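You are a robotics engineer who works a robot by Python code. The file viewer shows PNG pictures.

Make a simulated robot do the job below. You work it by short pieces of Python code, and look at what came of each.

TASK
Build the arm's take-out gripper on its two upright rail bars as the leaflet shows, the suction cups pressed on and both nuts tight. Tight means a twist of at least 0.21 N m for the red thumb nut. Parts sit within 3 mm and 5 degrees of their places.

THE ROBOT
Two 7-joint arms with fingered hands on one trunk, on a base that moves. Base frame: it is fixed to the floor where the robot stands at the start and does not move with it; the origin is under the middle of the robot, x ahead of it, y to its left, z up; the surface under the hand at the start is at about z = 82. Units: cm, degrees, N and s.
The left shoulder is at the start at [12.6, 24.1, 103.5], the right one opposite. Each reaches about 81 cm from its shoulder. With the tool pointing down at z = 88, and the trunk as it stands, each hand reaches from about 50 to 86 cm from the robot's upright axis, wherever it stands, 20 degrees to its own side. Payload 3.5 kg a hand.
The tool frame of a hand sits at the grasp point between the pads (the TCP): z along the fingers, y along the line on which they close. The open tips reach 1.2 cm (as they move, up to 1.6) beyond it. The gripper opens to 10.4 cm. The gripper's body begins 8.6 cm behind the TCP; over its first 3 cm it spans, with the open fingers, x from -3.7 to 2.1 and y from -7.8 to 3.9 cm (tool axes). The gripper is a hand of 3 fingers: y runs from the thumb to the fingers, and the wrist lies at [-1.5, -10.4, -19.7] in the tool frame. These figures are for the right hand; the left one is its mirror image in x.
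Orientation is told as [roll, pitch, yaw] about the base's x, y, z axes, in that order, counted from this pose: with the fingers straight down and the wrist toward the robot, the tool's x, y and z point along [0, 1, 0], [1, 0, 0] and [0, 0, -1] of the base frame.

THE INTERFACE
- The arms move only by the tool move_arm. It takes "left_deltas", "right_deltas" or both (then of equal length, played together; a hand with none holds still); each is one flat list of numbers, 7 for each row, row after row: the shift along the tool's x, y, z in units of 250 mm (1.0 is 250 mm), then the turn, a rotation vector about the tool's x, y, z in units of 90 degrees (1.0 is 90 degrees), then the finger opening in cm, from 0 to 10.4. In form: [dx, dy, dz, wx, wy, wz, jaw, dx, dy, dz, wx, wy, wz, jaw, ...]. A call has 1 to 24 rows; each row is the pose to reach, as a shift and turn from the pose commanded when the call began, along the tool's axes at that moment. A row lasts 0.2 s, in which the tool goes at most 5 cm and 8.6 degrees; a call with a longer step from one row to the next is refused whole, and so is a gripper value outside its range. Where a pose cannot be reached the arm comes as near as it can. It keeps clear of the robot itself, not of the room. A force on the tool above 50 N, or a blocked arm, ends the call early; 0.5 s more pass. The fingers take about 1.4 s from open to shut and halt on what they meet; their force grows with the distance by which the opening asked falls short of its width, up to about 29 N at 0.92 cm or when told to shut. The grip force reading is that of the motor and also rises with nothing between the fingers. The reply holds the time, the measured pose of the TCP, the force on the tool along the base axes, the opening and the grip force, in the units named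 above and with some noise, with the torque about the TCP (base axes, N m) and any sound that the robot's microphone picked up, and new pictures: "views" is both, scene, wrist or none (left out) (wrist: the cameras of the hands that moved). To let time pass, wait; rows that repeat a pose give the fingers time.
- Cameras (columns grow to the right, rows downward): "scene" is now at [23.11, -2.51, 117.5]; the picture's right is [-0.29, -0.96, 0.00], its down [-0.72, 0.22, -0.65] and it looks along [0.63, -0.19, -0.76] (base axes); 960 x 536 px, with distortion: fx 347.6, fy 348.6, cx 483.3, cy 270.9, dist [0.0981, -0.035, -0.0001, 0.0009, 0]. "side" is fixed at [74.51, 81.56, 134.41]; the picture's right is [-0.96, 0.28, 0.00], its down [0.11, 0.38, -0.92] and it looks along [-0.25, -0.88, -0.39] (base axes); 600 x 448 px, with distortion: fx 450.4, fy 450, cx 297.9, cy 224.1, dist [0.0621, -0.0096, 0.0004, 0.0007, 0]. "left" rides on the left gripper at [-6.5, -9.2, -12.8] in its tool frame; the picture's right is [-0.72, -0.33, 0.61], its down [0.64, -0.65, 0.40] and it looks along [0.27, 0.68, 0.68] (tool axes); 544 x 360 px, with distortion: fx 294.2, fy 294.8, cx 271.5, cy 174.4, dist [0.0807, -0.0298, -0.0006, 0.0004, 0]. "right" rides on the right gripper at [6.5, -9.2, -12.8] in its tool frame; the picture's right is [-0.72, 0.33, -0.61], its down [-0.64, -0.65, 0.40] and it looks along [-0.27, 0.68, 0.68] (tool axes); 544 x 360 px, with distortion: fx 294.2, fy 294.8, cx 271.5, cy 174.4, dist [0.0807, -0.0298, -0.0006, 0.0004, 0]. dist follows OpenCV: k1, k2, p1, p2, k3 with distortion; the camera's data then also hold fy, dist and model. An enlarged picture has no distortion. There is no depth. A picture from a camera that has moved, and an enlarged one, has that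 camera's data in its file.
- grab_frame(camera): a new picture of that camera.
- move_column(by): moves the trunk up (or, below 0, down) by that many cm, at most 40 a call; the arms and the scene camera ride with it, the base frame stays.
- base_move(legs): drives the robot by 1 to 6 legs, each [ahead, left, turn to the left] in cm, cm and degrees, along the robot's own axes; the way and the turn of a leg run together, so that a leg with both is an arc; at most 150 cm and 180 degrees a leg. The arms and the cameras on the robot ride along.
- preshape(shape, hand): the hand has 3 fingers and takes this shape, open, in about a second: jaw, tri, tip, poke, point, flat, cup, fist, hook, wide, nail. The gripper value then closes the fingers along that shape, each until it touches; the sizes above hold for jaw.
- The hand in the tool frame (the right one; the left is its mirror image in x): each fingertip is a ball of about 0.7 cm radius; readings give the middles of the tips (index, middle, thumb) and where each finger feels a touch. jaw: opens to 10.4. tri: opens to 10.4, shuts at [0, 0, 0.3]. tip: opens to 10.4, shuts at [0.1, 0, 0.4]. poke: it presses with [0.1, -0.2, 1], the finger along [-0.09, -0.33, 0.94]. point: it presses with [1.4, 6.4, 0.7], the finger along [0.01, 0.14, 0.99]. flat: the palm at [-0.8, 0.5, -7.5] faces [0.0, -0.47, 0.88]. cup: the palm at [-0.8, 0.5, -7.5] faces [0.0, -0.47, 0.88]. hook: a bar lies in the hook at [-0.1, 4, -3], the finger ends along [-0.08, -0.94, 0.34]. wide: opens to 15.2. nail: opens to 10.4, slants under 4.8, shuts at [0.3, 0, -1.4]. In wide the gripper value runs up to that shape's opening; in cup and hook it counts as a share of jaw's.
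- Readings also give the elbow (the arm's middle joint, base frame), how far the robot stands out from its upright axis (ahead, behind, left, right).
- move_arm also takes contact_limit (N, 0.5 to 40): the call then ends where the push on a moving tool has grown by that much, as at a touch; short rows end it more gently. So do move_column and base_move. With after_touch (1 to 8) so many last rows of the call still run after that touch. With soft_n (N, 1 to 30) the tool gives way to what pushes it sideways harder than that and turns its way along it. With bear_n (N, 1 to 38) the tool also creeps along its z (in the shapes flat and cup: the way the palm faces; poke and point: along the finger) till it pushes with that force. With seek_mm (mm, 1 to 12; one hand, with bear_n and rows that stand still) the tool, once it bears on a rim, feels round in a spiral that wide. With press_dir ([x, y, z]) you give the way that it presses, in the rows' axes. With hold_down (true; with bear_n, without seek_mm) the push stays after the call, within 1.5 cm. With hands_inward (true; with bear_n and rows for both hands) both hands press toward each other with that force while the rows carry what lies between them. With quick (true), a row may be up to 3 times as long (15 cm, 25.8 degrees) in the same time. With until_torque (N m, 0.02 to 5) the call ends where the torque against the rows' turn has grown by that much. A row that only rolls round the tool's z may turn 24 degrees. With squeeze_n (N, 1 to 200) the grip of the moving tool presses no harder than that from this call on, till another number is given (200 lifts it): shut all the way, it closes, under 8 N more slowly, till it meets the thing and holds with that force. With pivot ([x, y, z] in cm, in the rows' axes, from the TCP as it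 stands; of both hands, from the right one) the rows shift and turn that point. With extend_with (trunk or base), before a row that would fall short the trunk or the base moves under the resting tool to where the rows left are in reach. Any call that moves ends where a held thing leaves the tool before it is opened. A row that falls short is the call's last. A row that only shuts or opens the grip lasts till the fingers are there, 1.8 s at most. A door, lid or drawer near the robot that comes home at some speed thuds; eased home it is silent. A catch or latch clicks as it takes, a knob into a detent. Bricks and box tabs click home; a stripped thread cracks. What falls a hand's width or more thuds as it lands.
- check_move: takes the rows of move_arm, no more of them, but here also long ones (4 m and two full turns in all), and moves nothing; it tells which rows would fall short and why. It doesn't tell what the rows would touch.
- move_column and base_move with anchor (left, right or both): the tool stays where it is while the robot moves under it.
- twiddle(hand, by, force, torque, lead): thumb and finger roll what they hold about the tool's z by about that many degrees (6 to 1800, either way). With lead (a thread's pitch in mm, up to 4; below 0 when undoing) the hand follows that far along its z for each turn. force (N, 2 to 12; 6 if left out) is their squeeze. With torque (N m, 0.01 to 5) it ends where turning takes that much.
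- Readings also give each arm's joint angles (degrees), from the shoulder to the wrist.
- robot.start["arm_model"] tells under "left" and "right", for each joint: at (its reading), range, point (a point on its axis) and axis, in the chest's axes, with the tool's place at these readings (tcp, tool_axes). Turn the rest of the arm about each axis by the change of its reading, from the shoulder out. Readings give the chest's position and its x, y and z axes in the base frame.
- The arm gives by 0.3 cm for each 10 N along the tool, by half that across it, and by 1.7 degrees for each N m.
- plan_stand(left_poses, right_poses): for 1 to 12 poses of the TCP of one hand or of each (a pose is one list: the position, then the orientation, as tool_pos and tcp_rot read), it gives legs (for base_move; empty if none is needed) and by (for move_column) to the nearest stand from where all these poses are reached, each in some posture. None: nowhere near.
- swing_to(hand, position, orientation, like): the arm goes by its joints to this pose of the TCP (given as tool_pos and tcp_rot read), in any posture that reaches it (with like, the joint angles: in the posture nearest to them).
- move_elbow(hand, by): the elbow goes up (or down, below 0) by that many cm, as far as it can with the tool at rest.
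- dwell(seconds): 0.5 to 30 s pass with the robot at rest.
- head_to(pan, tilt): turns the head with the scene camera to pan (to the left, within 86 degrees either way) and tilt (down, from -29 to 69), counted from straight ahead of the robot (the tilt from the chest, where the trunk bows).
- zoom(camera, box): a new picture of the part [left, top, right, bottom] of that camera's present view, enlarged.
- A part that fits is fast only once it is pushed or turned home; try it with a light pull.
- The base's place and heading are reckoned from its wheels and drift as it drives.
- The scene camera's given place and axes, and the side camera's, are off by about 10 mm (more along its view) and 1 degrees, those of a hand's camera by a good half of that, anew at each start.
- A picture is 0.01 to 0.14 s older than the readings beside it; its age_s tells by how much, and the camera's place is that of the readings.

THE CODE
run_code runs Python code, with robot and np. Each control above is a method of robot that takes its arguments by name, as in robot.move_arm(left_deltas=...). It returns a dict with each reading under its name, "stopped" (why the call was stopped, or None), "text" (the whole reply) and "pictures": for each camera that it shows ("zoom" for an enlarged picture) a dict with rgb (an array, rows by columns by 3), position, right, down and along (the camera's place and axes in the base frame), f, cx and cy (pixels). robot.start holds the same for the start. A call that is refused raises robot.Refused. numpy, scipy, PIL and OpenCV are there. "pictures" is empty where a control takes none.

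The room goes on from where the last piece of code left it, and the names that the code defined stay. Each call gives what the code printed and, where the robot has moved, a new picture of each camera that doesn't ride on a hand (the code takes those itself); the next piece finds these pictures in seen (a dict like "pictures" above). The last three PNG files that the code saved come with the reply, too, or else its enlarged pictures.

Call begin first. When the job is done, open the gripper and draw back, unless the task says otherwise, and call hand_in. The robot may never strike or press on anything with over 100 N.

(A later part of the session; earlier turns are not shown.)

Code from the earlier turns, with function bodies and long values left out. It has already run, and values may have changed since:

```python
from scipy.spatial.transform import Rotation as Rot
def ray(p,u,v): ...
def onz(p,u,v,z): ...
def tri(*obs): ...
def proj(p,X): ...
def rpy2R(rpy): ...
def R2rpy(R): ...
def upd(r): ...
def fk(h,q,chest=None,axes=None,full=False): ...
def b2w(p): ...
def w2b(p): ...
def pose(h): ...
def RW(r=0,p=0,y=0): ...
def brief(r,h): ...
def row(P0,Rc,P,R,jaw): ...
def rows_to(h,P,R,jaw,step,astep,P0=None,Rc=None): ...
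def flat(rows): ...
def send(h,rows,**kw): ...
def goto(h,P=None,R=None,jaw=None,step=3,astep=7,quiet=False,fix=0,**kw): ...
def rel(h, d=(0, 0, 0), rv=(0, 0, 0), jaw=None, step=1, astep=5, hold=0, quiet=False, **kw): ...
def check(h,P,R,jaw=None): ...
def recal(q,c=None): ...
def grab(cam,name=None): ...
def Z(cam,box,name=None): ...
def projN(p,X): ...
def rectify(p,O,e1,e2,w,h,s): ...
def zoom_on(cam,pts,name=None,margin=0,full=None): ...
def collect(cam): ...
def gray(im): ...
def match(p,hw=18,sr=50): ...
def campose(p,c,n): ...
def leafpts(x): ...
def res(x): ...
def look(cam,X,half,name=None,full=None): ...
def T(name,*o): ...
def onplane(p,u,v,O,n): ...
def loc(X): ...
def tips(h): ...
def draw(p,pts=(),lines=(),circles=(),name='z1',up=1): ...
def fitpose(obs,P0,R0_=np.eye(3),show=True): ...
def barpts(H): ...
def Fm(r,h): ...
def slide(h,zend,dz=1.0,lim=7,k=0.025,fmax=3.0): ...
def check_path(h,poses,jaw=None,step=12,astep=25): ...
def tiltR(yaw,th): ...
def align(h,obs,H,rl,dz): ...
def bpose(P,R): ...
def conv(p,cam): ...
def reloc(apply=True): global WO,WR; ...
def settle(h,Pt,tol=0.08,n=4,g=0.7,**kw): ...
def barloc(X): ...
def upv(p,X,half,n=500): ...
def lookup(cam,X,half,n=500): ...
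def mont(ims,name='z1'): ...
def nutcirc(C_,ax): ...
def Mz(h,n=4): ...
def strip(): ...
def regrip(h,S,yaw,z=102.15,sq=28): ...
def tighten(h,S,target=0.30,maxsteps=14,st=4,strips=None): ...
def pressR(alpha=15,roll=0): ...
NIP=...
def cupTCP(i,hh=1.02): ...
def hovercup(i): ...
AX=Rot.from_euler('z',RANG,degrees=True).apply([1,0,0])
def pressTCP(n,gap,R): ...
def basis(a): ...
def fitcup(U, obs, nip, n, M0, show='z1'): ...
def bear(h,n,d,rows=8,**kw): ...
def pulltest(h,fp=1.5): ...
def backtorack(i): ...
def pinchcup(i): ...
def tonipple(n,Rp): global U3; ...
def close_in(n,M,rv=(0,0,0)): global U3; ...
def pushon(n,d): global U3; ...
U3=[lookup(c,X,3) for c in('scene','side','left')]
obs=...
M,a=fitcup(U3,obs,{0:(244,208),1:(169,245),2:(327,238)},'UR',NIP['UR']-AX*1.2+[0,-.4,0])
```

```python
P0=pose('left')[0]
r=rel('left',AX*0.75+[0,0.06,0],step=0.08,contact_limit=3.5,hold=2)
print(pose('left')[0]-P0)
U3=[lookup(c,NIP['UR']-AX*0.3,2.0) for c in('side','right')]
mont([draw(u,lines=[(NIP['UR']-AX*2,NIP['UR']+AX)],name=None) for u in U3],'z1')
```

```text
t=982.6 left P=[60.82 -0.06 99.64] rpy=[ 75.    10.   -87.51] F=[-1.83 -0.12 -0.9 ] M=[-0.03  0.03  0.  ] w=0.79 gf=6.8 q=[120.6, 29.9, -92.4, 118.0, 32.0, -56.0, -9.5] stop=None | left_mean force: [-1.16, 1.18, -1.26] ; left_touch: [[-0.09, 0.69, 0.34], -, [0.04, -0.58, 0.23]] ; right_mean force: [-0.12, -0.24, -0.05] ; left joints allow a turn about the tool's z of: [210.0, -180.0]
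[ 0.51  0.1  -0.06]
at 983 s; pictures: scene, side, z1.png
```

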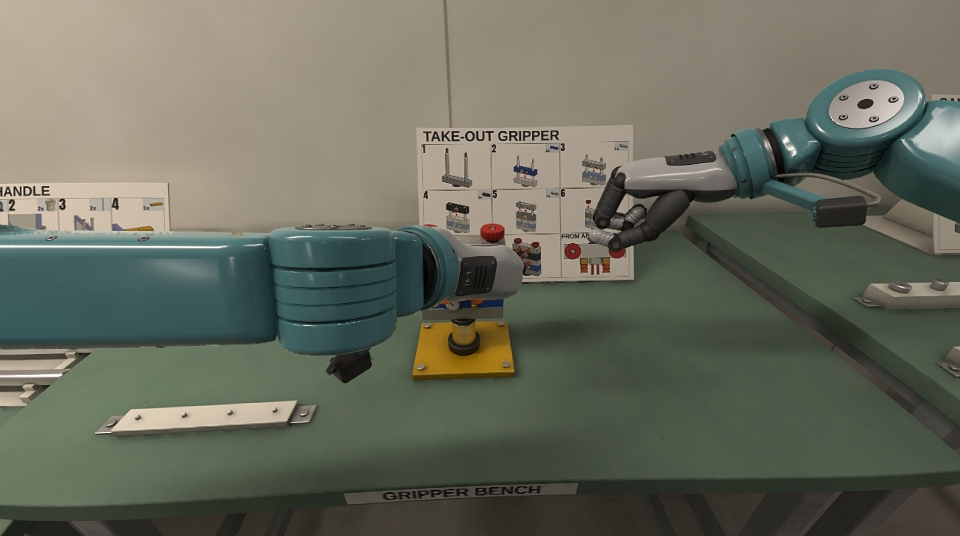

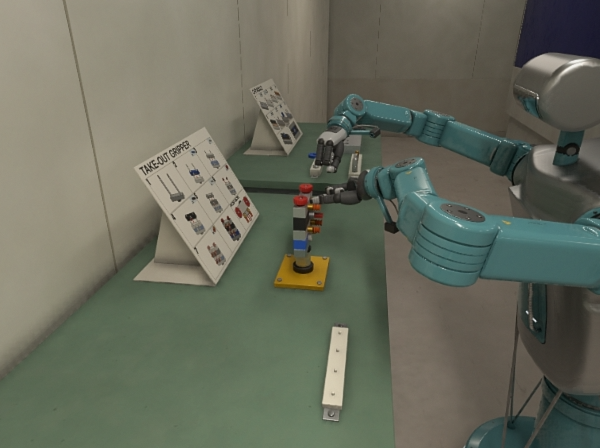

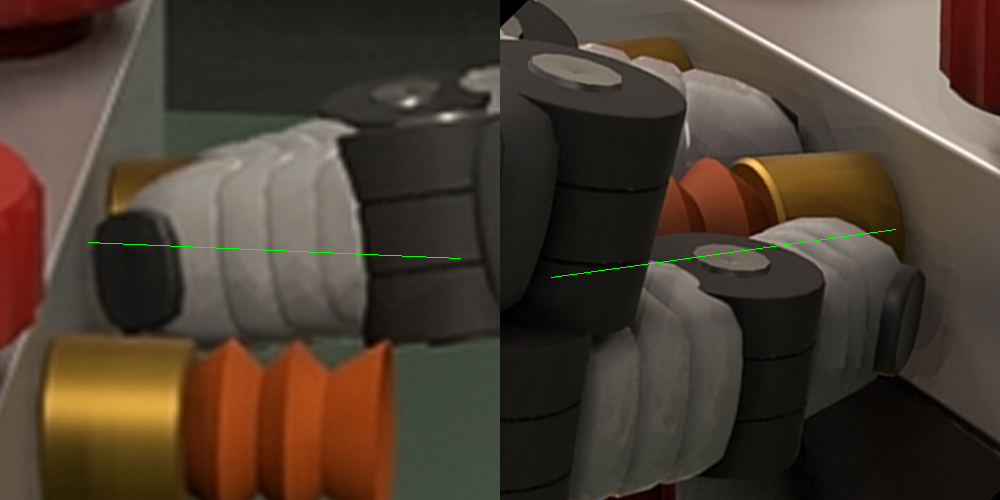

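```python
r=bear('left',6,AX,squeeze_n=12)
U3=[lookup(c,NIP['UR']-AX*0.3,2.0) for c in('side','right')]
mont([u['rgb'] for u in U3],'z1')
```

```text
t=984.4 left P=[60.98 -0.02 99.68] rpy=[ 75.2    9.9  -87.51] F=[-3.35  0.92  0.8 ] M=[ 0.03 -0.01  0.06] w=0.99 gf=12.3 q=[120.4, 29.9, -92.4, 117.7, 31.8, -55.7, -9.7] stop=None | left_mean force: [-4.03, 3.62, 0.54] ; left_touch: [[-0.19, 0.86, 0.36], -, [-0.06, -0.65, 0.21]] ; right_mean force: [0.0, 0.06, 0.05] ; left joints allow a turn about the tool's z of: [210.0, -180.0]
at 984 s; pictures: scene, side, z1.png
```

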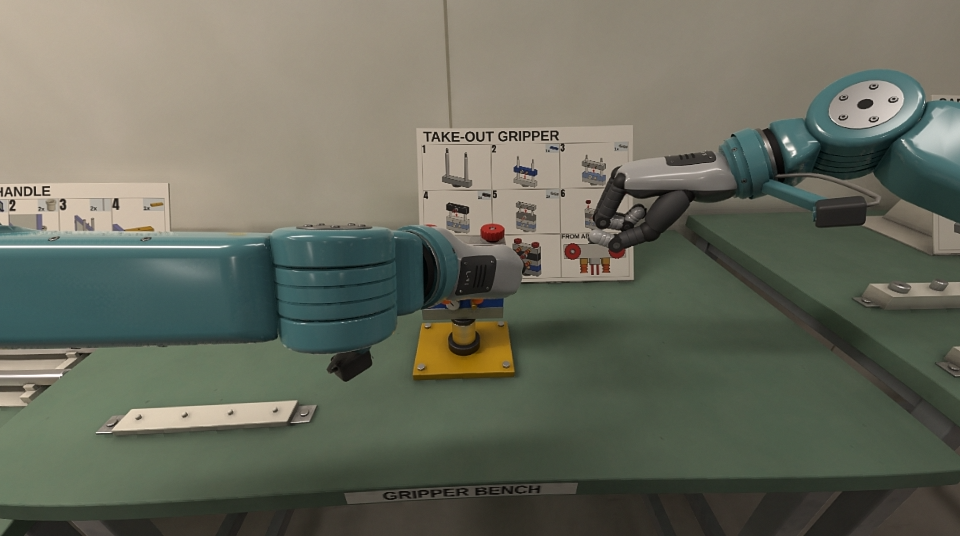

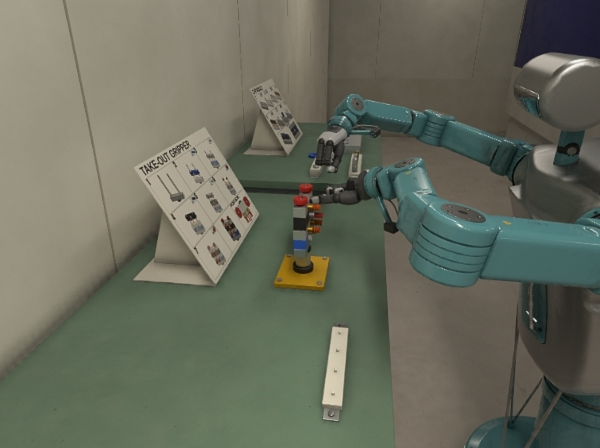

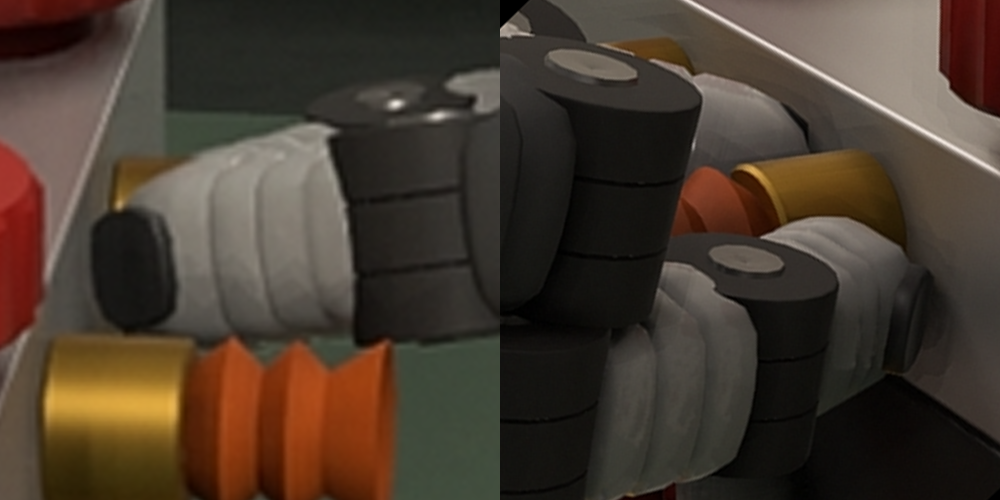

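```python
print(tips('left'))
r=rel('left',-AX*0.05+[0,0.03,0],jaw=1.9,hold=2)
r=rel('left',-AX*0.4,step=0.15,hold=1,contact_limit=3)
print(tips('left'))
U3=[lookup(c,NIP['UR']-AX*0.3,2.0) for c in('side','right')]
mont([draw(u,lines=[(NIP['UR']-AX*2,NIP['UR']+AX)],name=None) for u in U3],'z1')
```

```text
[[ 61.21  -0.93  99.23]
 [ 55.62  -0.34 101.89]
 [ 61.05   1.    99.84]]
t=986.3 left P=[60.94 -0.04 99.76] rpy=[ 75.2    9.9  -87.51] F=[-3.06 -1.72  1.2 ] M=[ 0.03 -0.01  0.05] w=2.0 gf=0.0 q=[120.5, 29.8, -92.3, 117.7, 31.9, -55.8, -9.7] stop=None | left_mean force: [-4.54, 1.66, 0.76] ; right_mean force: [-0.38, 0.36, -0.01] ; left joints allow a turn about the tool's z of: [210.0, -180.0]
t=987.6 left P=[60.59  0.   99.53] rpy=[ 75.     9.9  -87.51] F=[ 0.67  0.44 -0.6 ] M=[ 0.04 -0.    0.02] w=1.67 gf=0.1 q=[120.5, 30.0, -92.2, 118.4, 31.9, -56.3, -9.5] stop=None | left joints allow a turn about the tool's z of: [210.0, -180.0]
[[ 61.12  -1.78  99.09]
 [ 56.12  -0.08 101.52]
 [ 60.84   1.94  99.74]]
at 988 s; pictures: scene, side, z1.png
```

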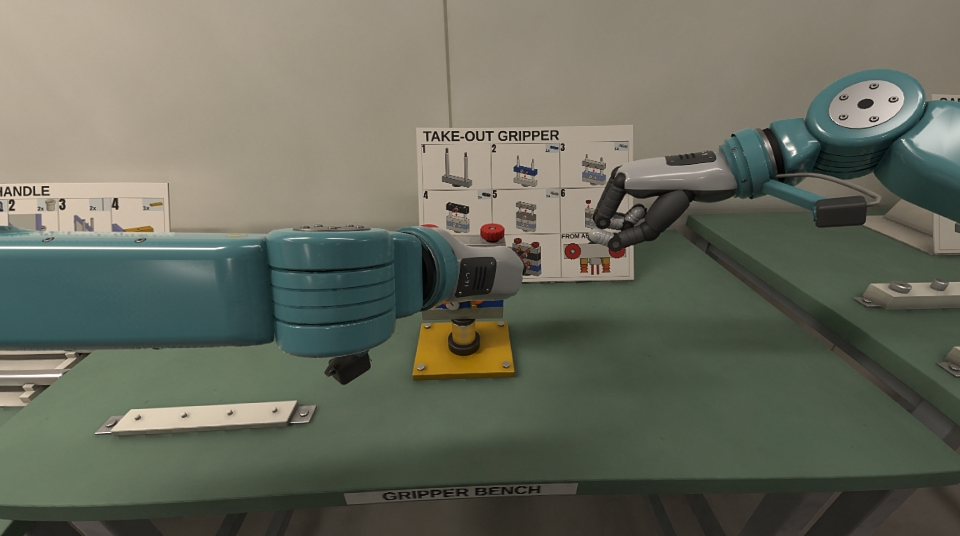

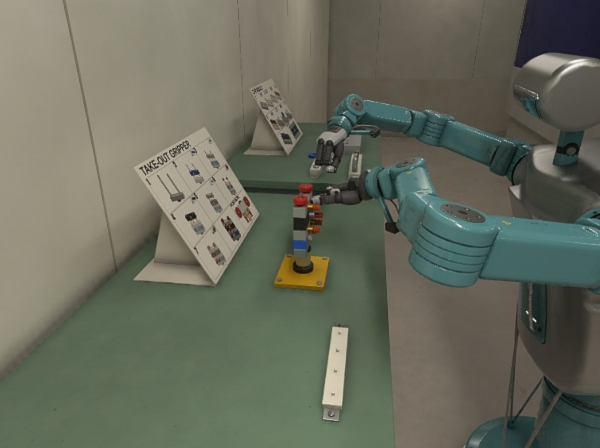

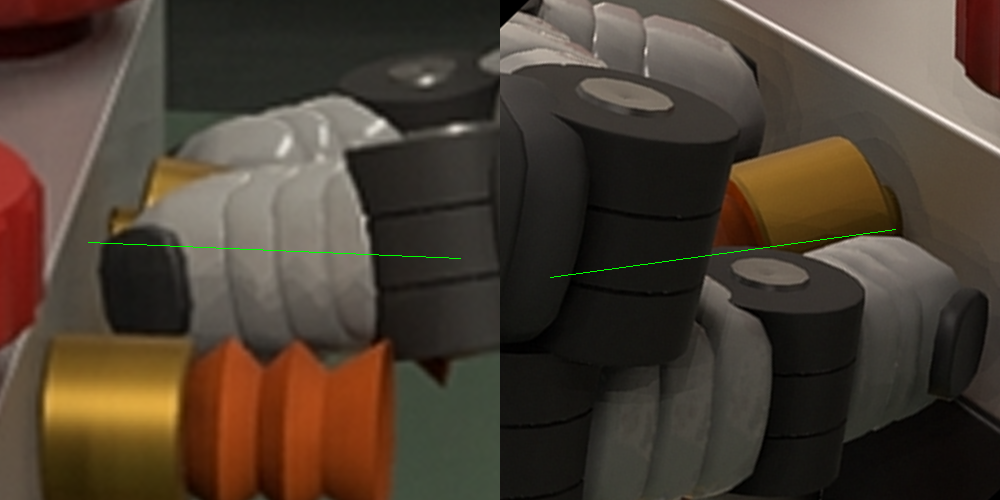

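```python
r=rel('left',jaw=0,hold=2,squeeze_n=8)
print(tips('left'))
U3=[lookup(c,NIP['UR']-AX*0.6,2.8) for c in('side','right','left')]
mont([draw(u,lines=[(NIP['UR']-AX*2,NIP['UR']+AX)],name=None) for u in U3],'z1')
```

```text
t=989.1 left P=[60.7  -0.17 99.7 ] rpy=[ 75.     9.9  -87.51] F=[ 0.88 -1.35 -0.2 ] M=[-0.02  0.   -0.01] w=0.74 gf=8.3 q=[120.5, 30.0, -92.2, 118.3, 31.9, -56.2, -9.5] stop=None | left_mean force: [-0.21, -1.02, 0.04] ; left_touch: [[-0.01, 0.7, 0.44], -, [-0.03, -0.71, 0.37]] ; right_mean force: [0.03, -0.08, -0.28] ; left joints allow a turn about the tool's z of: [210.0, -180.0]
[[ 61.08  -1.18  99.32]
 [ 55.7   -0.43 101.94]
 [ 60.96   1.08  99.81]]
at 989 s; pictures: scene, side, z1.png
```

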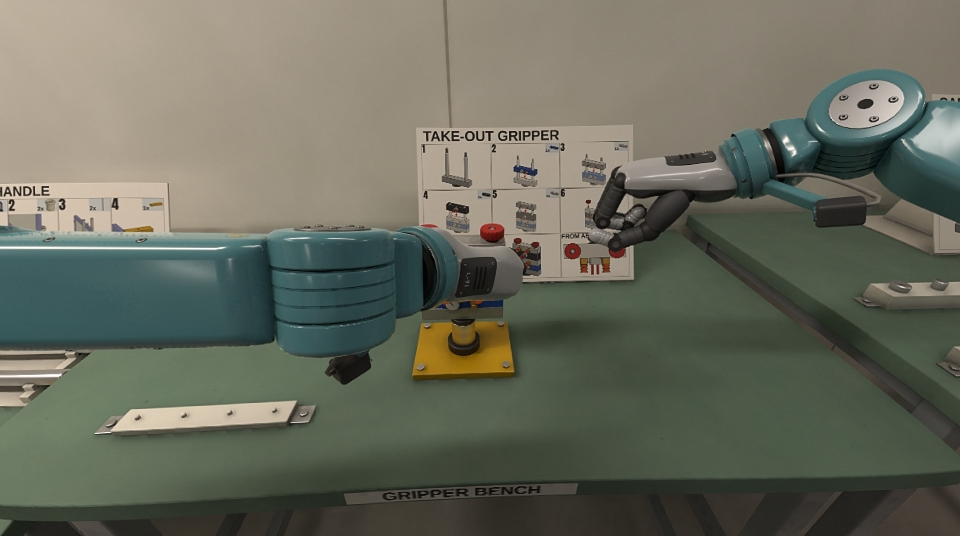

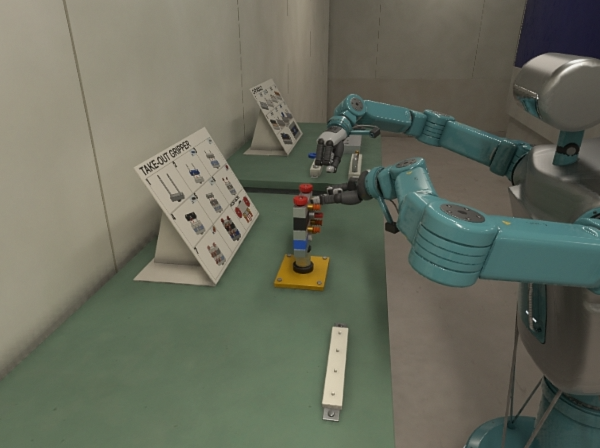

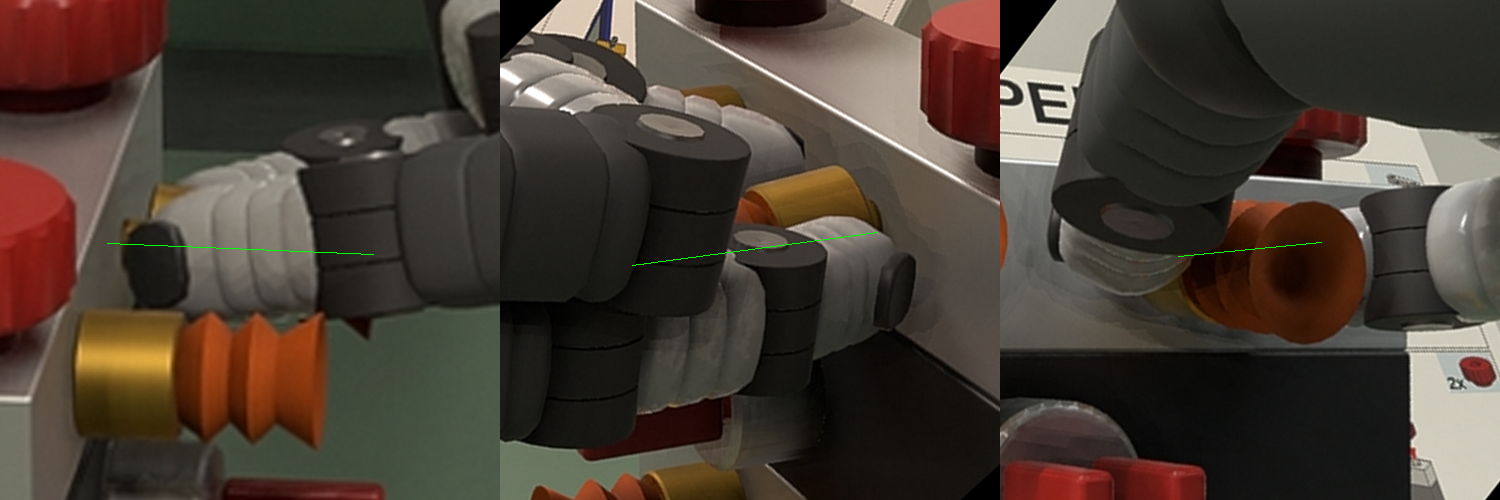

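```python
tg=pose('left')[0]+np.array([-0.4,0.06,-0.22])
r=rel('left',jaw=1.7,hold=1)
for k in range(5):
    e=tg-pose('left')[0]
    if np.abs(e).max()<0.07: break
    rel('left',e*0.7,quiet=True)
print('err',pose('left')[0]-tg);print(tips('left'))
U3=[lookup(c,NIP['UR']-AX*0.6,2.8) for c in('side','right','left')]
mont([draw(u,lines=[(NIP['UR']-AX*2,NIP['UR']+AX)],name=None) for u in U3],'z1')
r=rel('left',jaw=0,hold=2,squeeze_n=8)
print(tips('left'))
U3=[lookup(c,NIP['UR']-AX*0.6,2.8) for c in('side','right','left')]
mont([draw(u,lines=[(NIP['UR']-AX*2,NIP['UR']+AX)],name=None) for u in U3],'z2')
```

```text
t=990.7 left P=[60.69 -0.12 99.71] rpy=[ 75.     9.9  -87.51] F=[-0.05 -0.58 -0.3 ] M=[0.   0.02 0.01] w=1.71 gf=0.0 q=[120.5, 30.0, -92.2, 118.4, 31.9, -56.3, -9.5] stop=None | left_mean force: [-0.18, -0.55, -0.21] ; right_mean force: [0.13, 0.08, -0.03] ; left joints allow a turn about the tool's z of: [210.0, -180.0]
err [0.01 0.07 0.09]
[[ 60.73  -1.54  99.16]
 [ 55.9   -0.25 101.71]
 [ 60.57   1.62  99.77]]
t=994.5 left P=[60.32 -0.07 99.56] rpy=[ 75.     9.9  -87.51] F=[-0.19 -1.21  0.  ] M=[ 0.01 -0.04  0.  ] w=1.03 gf=8.0 q=[120.3, 30.1, -92.1, 119.3, 31.6, -57.0, -9.1] stop=None | left_mean force: [-0.09, -0.42, 0.05] ; left_touch: [[-0.12, 0.72, 0.33], -, [-0.02, -0.71, 0.29]] ; right_mean force: [-0.05, 0.2, 0.13] ; left joints allow a turn about the tool's z of: [210.0, -180.0]
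[[ 60.77  -1.19  99.17]
 [ 55.1   -0.24 101.9 ]
 [ 60.59   1.06  99.67]]
at 995 s; pictures: scene, side, z1.png, z2.png
```

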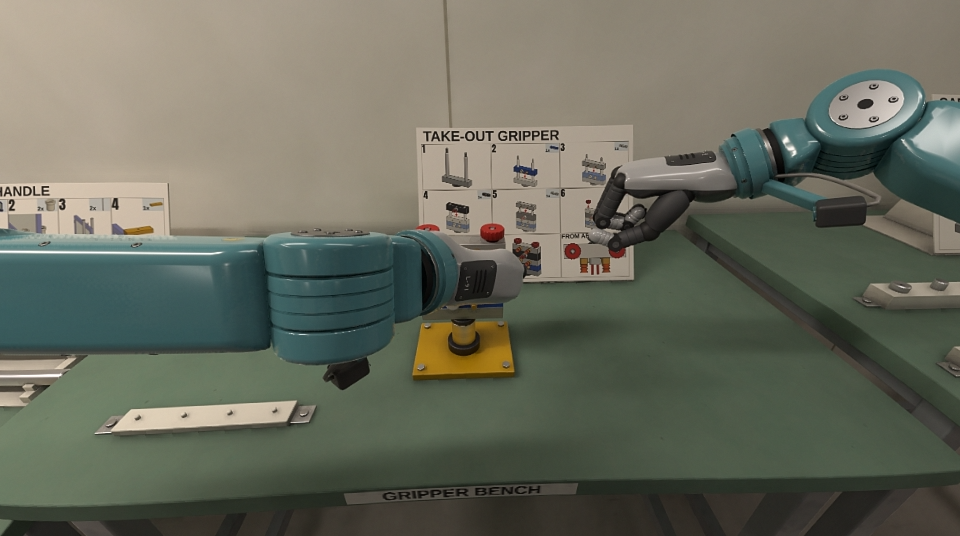

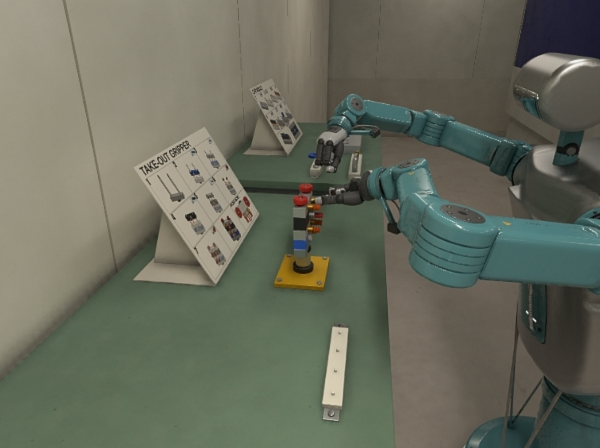

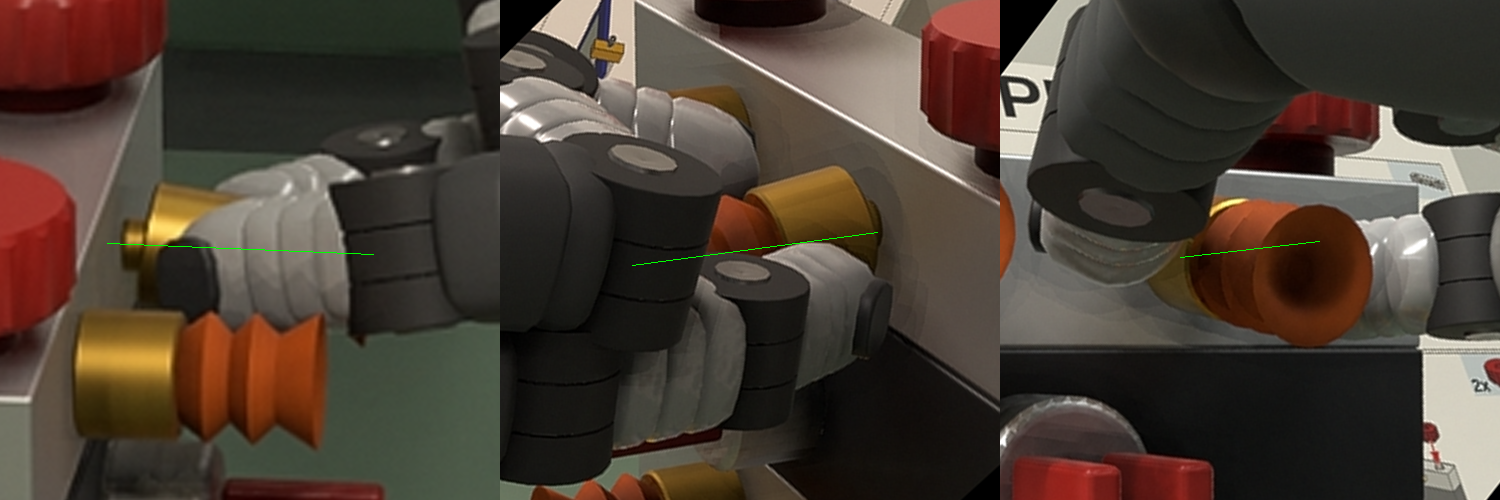

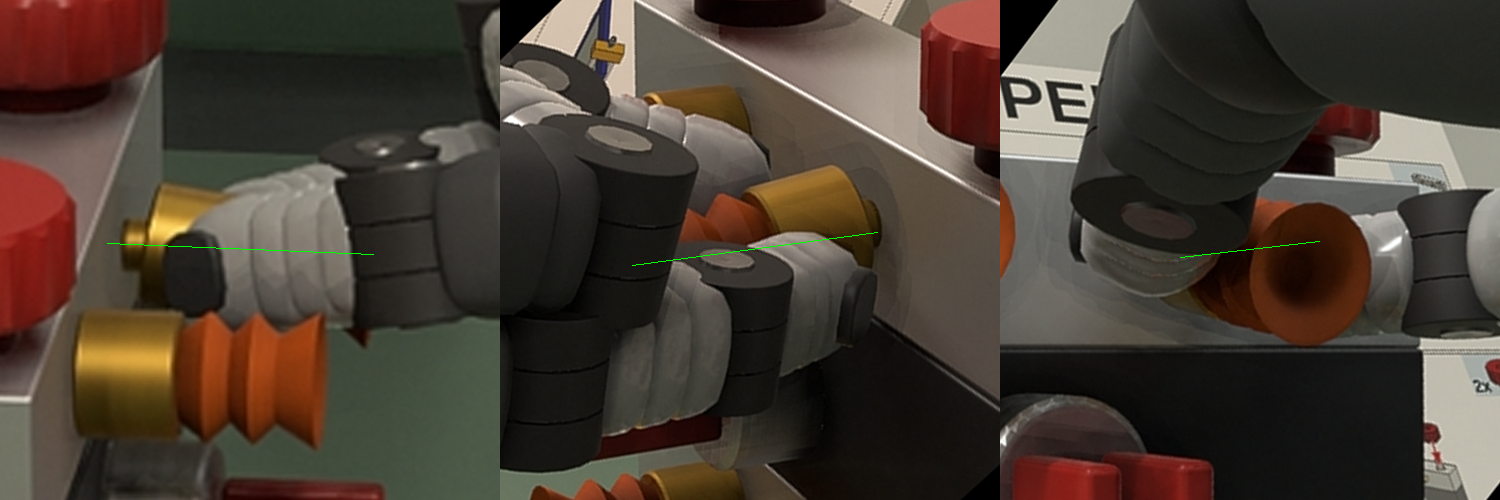

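```python
U3=[lookup(c,NIP['UR']-AX*0.3,2.0) for c in('side','right','left')]
mont([u['rgb'] for u in U3],'z1')
print([projN(u,NIP['UR']).round(0) for u in U3],[projN(u,NIP['UR']+AX*0.88).round(0) for u in U3])
```

```text
[array([212., 248.]), array([284., 245.]), array([231., 252.])] [array([103., 244.]), array([382., 231.]), array([178., 258.])]
at 995 s; pictures: z1.png
```

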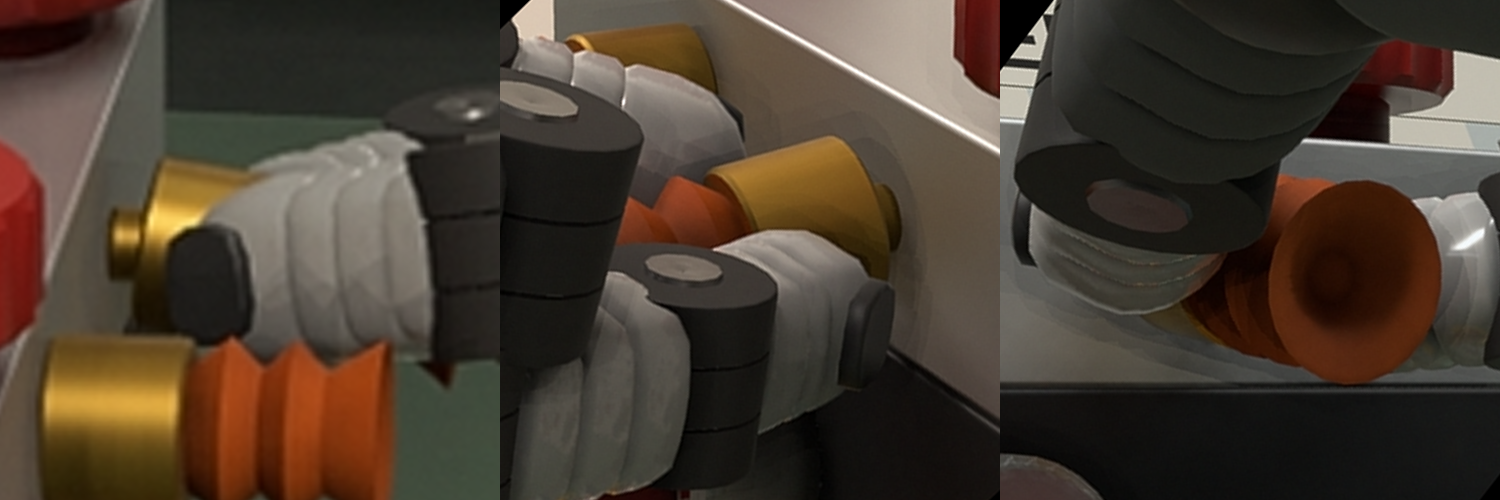

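```python
obs=[(0,'tan',170,158),(0,'tan',256,171),(0,'mouth',143,215),(0,'mouth',132,305),(0,'lip',444,387),
     (1,'tan',220,167),(1,'tan',330,136),(1,'mouth',362,168),(1,'mouth',385,225),(1,'mouth',389,265),(1,'back',204,181),
     (2,'lipc',355,283)]
M,a=fitcup(U3,obs,{0:(220,247),1:(290,230)},'UR',NIP['UR']+AX*0.6)
print(M,a)
```

```text
view offsets [array([ 7.7, -1. ]), array([  6.4, -14.8]), array([0., 0.])]
mouth-nip [ 0.59 -0.    0.05] pitch,yaw -8.509586764133216 -2.843578416077586 res [-0.01  0.02  0.02  0.01  0.   -0.01  0.01  0.02  0.01  0.    0.   -0.
 -0.   -0.02 -0.01]
[61.95 -0.08 99.61] [ 0.99 -0.03  0.15]
at 995 s; pictures: z1.png
```

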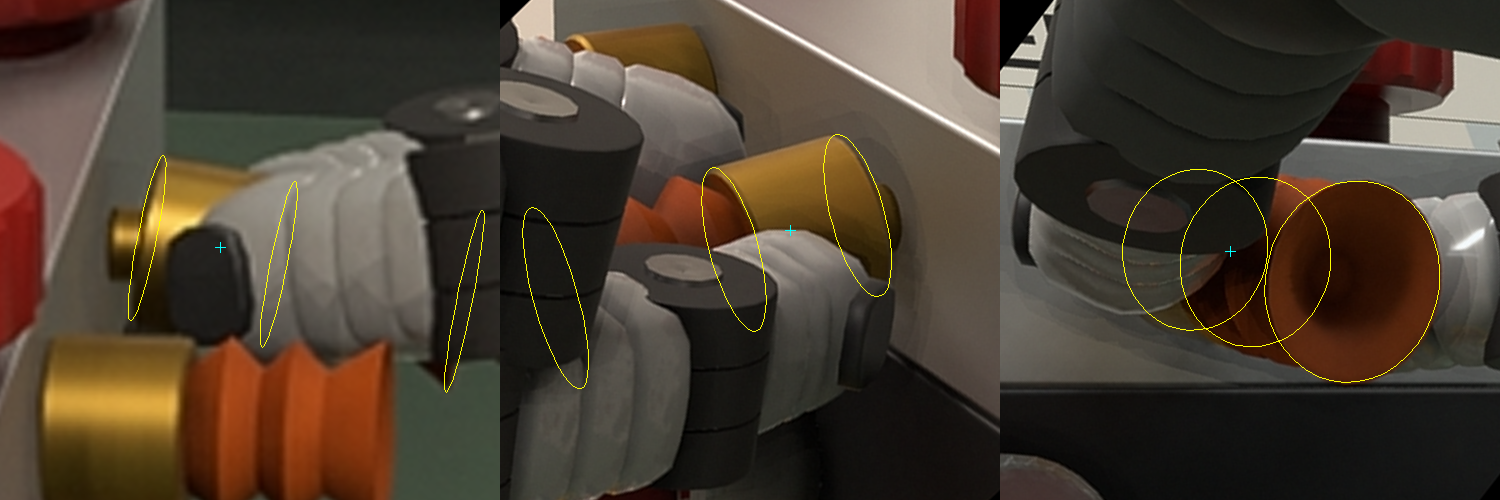

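```python
ax_=np.cross(a,AX);rv=np.degrees(np.arcsin(np.linalg.norm(ax_)))*ax_/np.linalg.norm(ax_)
P,R=pose('left');Q=Rot.from_rotvec(np.radians(rv)).as_matrix()
piv=M-a*0.3
tg=piv+Q@(P-piv)+(NIP['UR']+AX*0.29-piv)*np.array([0,1,1])
print(rv,tg-P)
r=rel('left',tg-P,rv=rv,step=0.08,astep=1.5,hold=2,contact_limit=3.5)
print('err',pose('left')[0]-tg)
U3=[lookup(c,NIP['UR']-AX*0.3,2.0) for c in('side','right','left')]
mont([draw(u,lines=[(NIP['UR']-AX*2,NIP['UR']+AX)],name=None) for u in U3],'z1')
```

```text
[-0.17  8.51  2.82] [ 0.02 -0.07  0.19]
t=996.3 left P=[60.39 -0.07 99.72] rpy=[ 66.2   10.5  -86.41] F=[ 0.04 -0.54 -0.1 ] M=[-0.   -0.02  0.  ] w=1.03 gf=7.3 q=[123.7, 27.9, -90.5, 114.5, 45.8, -58.4, -11.7] stop=None | left_mean force: [-0.16, -0.7, 0.11] ; left_touch: [[-0.14, 0.72, 0.33], -, [-0.02, -0.66, 0.22]] ; right_mean force: [0.23, -0.23, -0.15] ; left joints allow a turn about the tool's z of: [190.0, -170.0]
err [ 0.05  0.07 -0.03]
at 996 s; pictures: scene, side, z1.png
```

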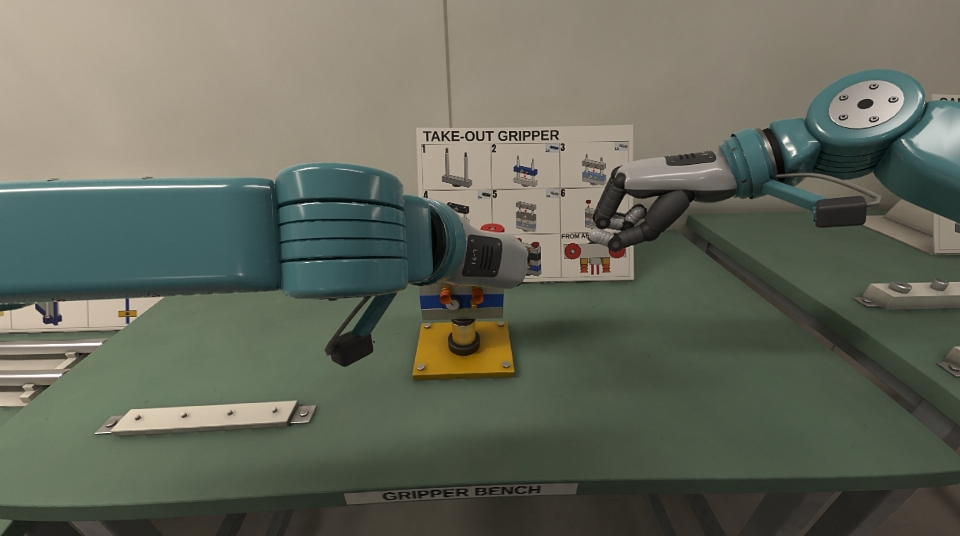

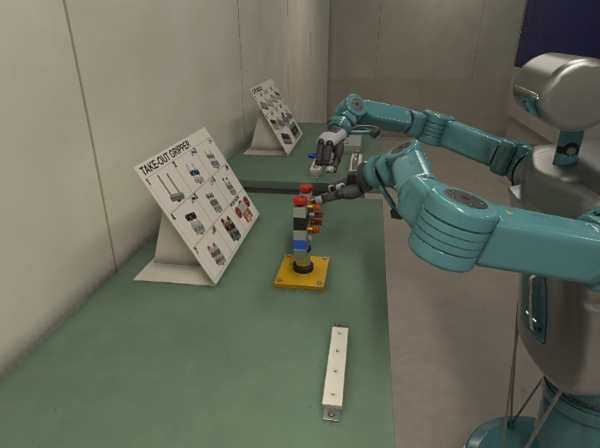

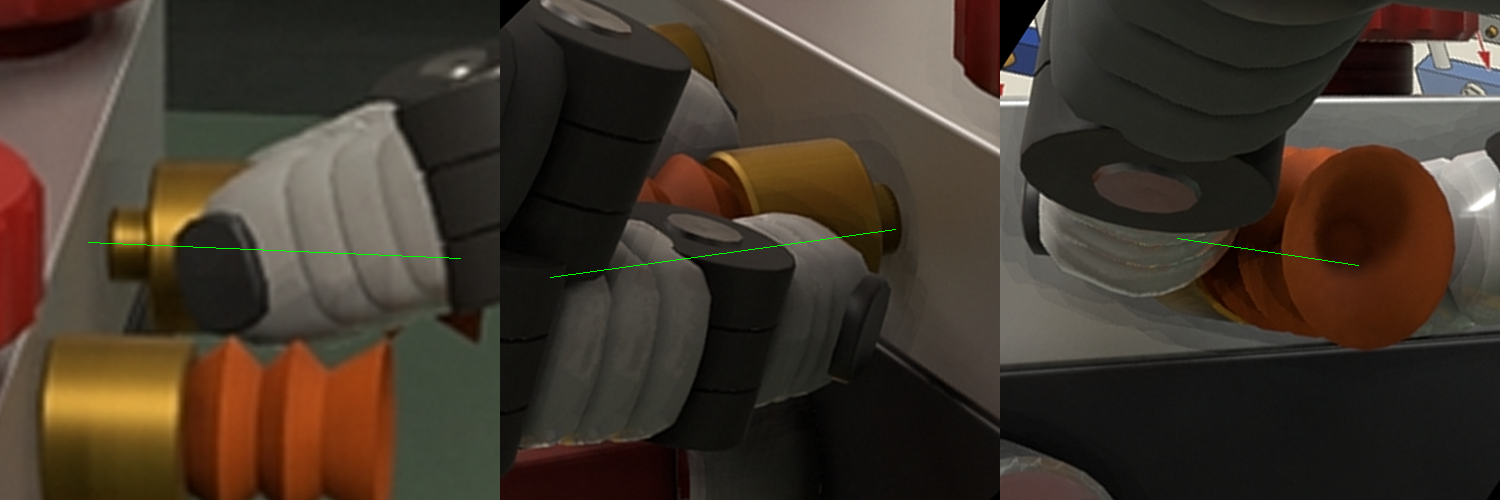

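```python
r=rel('left',hold=2,squeeze_n=13)
P0=pose('left')[0]
r=rel('left',AX*0.45,step=0.05,contact_limit=5,hold=2)
print(pose('left')[0]-P0)
U3=[lookup(c,NIP['UR']-AX*0.3,2.0) for c in('side','right','left')]
mont([draw(u,lines=[(NIP['UR']-AX*2,NIP['UR']+AX)],name=None) for u in U3],'z1')
```

```text
t=997.0 left P=[60.38 -0.08 99.73] rpy=[ 66.3   10.5  -86.51] F=[ 0.62 -0.81 -0.1 ] M=[ 0.   -0.01  0.01] w=0.96 gf=13.2 q=[123.7, 27.9, -90.5, 114.5, 45.7, -58.4, -11.6] stop=None | left_mean force: [-0.02, -0.37, 0.09] ; left_touch: [[-0.05, 0.68, 0.4], -, [-0.15, -0.75, 0.31]] ; right_mean force: [0.18, -0.06, 0.28] ; left joints allow a turn about the tool's z of: [190.0, -170.0]
t=999.4 left P=[60.58 -0.03 99.86] rpy=[ 66.3   10.5  -86.51] F=[-2.69 -0.43 -0.7 ] M=[-0.03 -0.01  0.  ] w=0.95 gf=12.9 q=[123.6, 27.8, -90.5, 113.5, 46.1, -57.8, -12.4] stop=None | left_mean force: [-1.82, 0.73, -0.33] ; left_touch: [[-0.12, 0.69, 0.41], -, [-0.14, -0.77, 0.3]] ; right_mean force: [-0.09, 0.31, 0.68] ; left joints allow a turn about the tool's z of: [190.0, -170.0]
[0.2  0.05 0.13]
at 999 s; pictures: scene, side, z1.png
```

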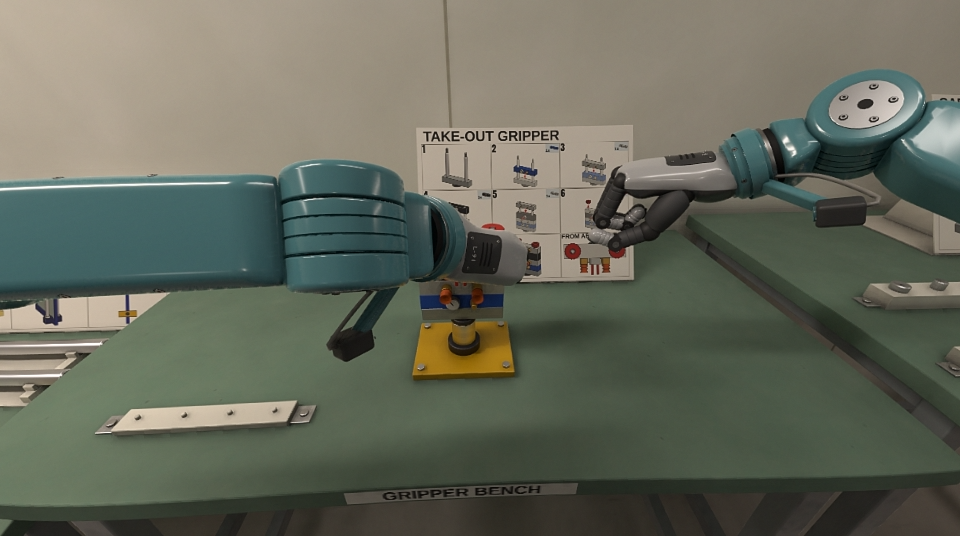

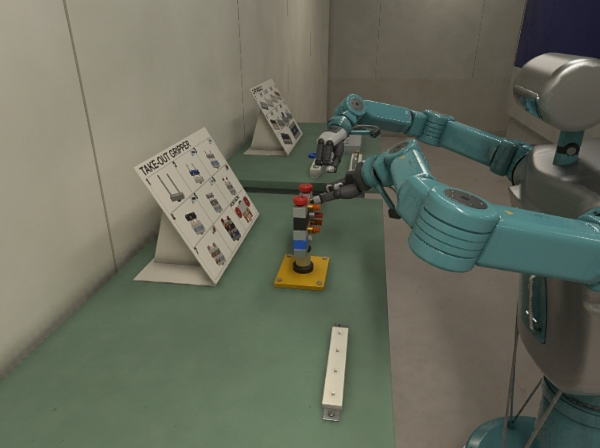

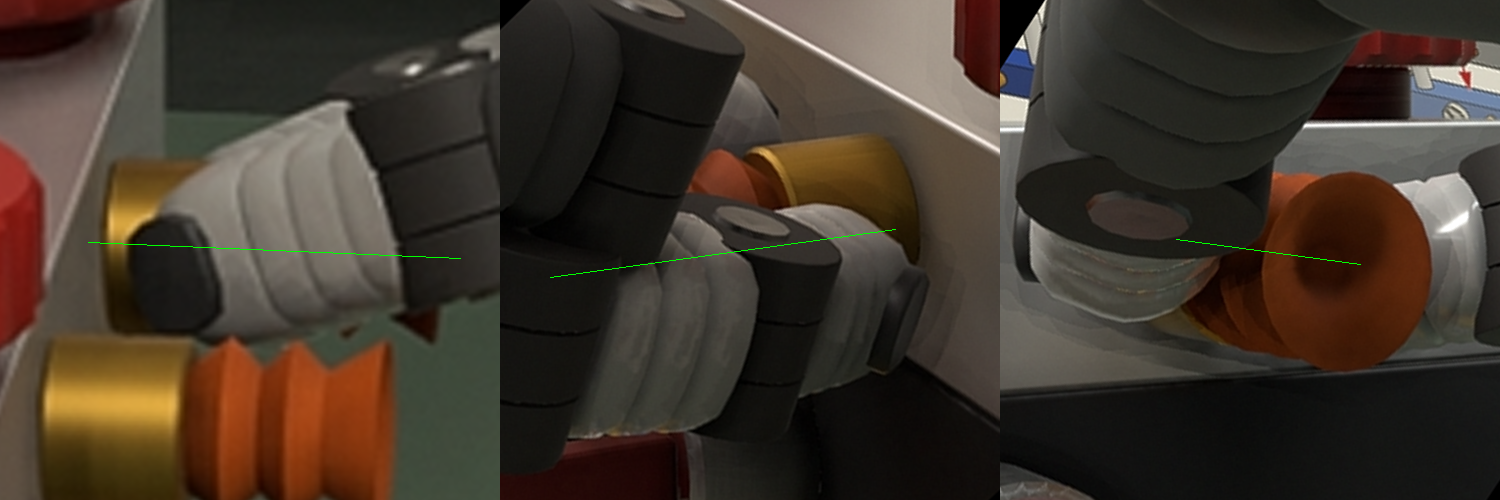

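```python
for k in range(8):
    r=rel('left',AX*0.06,step=0.06,hold=3,quiet=True)
    F_=Fm(r,'left');ex=[l for l in r['text'].split('\n') if 'heard' in l]
    print(pose('left')[0],F_,r['left_touch'],ex)
    if ex or F_@AX<-8: break
U3=[lookup(c,NIP['UR']-AX*0.3,2.0) for c in('side','right','left')]
mont([draw(u,lines=[(NIP['UR']-AX*2,NIP['UR']+AX)],name=None) for u in U3],'z1')
```

```text
[60.6  -0.03 99.83] [-3.62 -0.88  0.19] [[-0.07, 0.74, 0.32], None, [-0.08, -0.6, 0.33]] ['heard: snap']
at 1000 s; pictures: scene, side, z1.png
```

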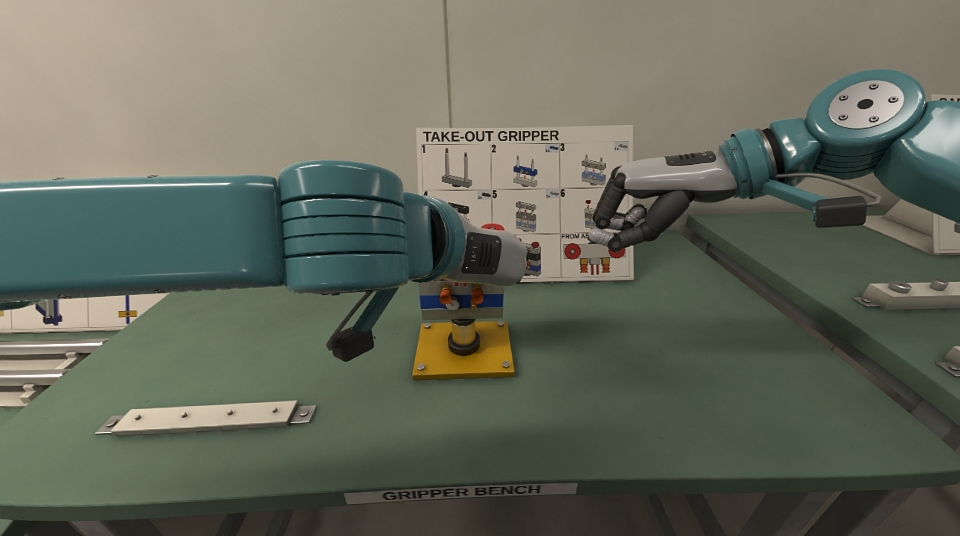

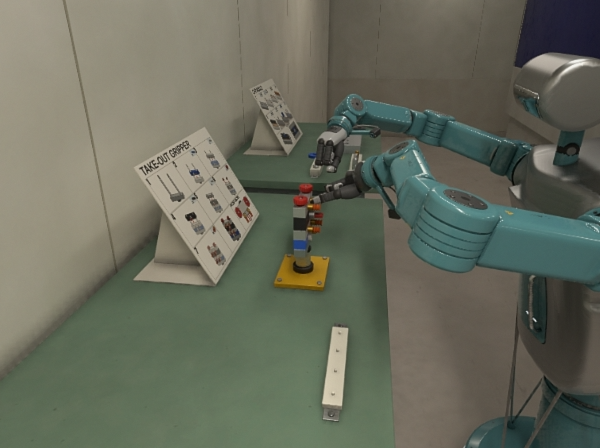

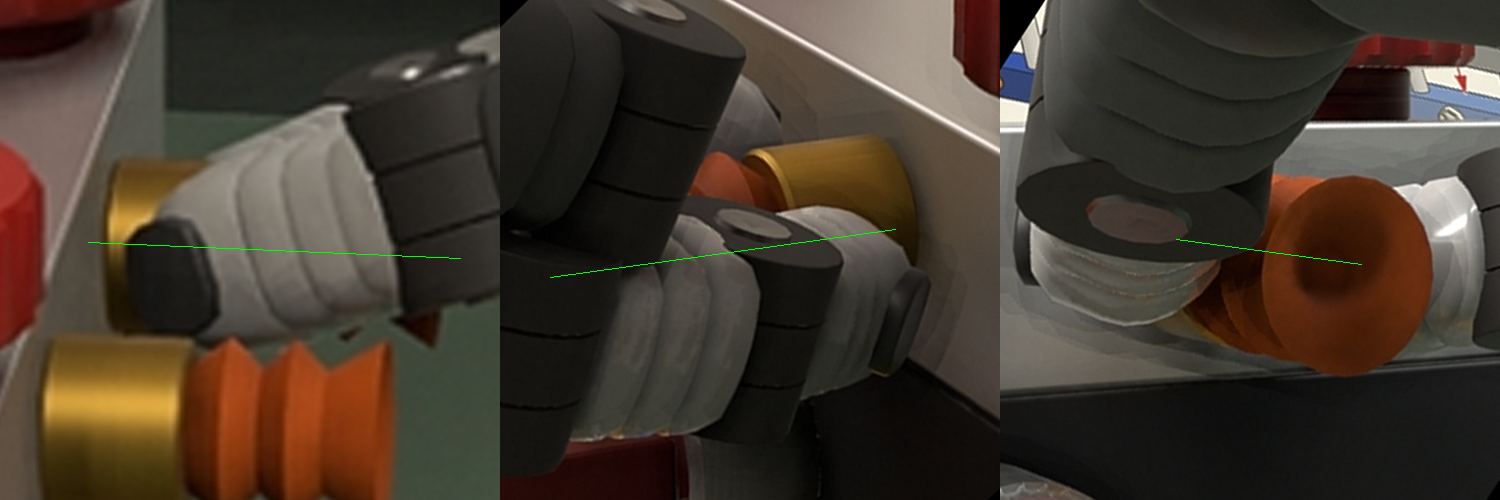

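```python
pulltest('left')
r=rel('left',AX*0.03,jaw=1.85,hold=2)
print(tips('left'))
r=rel('left',-AX*4.5,step=0.6,contact_limit=3)
U3=[lookup(c,NIP['UL']-AX*1+[0,-2,-2.5],5) for c in('left','side','right')]
mont([u['rgb'] for u in U3],'z1')
```

```text
[60.61 -0.02 99.83] [-3.5  -1.28  0.22]
[60.58 -0.03 99.85] [-1.17 -0.86 -0.14]
[60.57 -0.03 99.85] [-0.33 -0.95 -0.01]
[60.54 -0.03 99.84] [ 1.45 -0.34 -0.36]
[60.56 -0.09 99.78] [2.6  0.09 1.95]
t=1006.5 left P=[60.49 -0.21 99.75] rpy=[ 66.2   10.5  -86.41] F=[0.14 0.4  1.  ] M=[ 0.    0.   -0.01] w=1.77 gf=0.2 q=[123.5, 27.7, -90.4, 113.9, 45.8, -58.2, -12.0] stop=None | left_mean force: [0.13, -0.16, 0.02] ; right_mean force: [0.09, 0.0, -0.18] ; left joints allow a turn about the tool's z of: [190.0, -170.0]
[[ 60.99  -1.8   99.32]
 [ 56.33  -0.55 102.65]
 [ 60.67   1.38  99.94]]
t=1008.8 left P=[56.    0.   99.85] rpy=[ 66.2   10.5  -86.41] F=[-0.63 -0.08  0.4 ] M=[ 0.   -0.01 -0.01] w=1.77 gf=0.1 q=[127.0, 28.5, -89.5, 123.4, 46.2, -64.7, -5.5] stop=None | left joints allow a turn about the tool's z of: [200.0, -160.0]
at 1009 s; pictures: scene, side, z1.png
```

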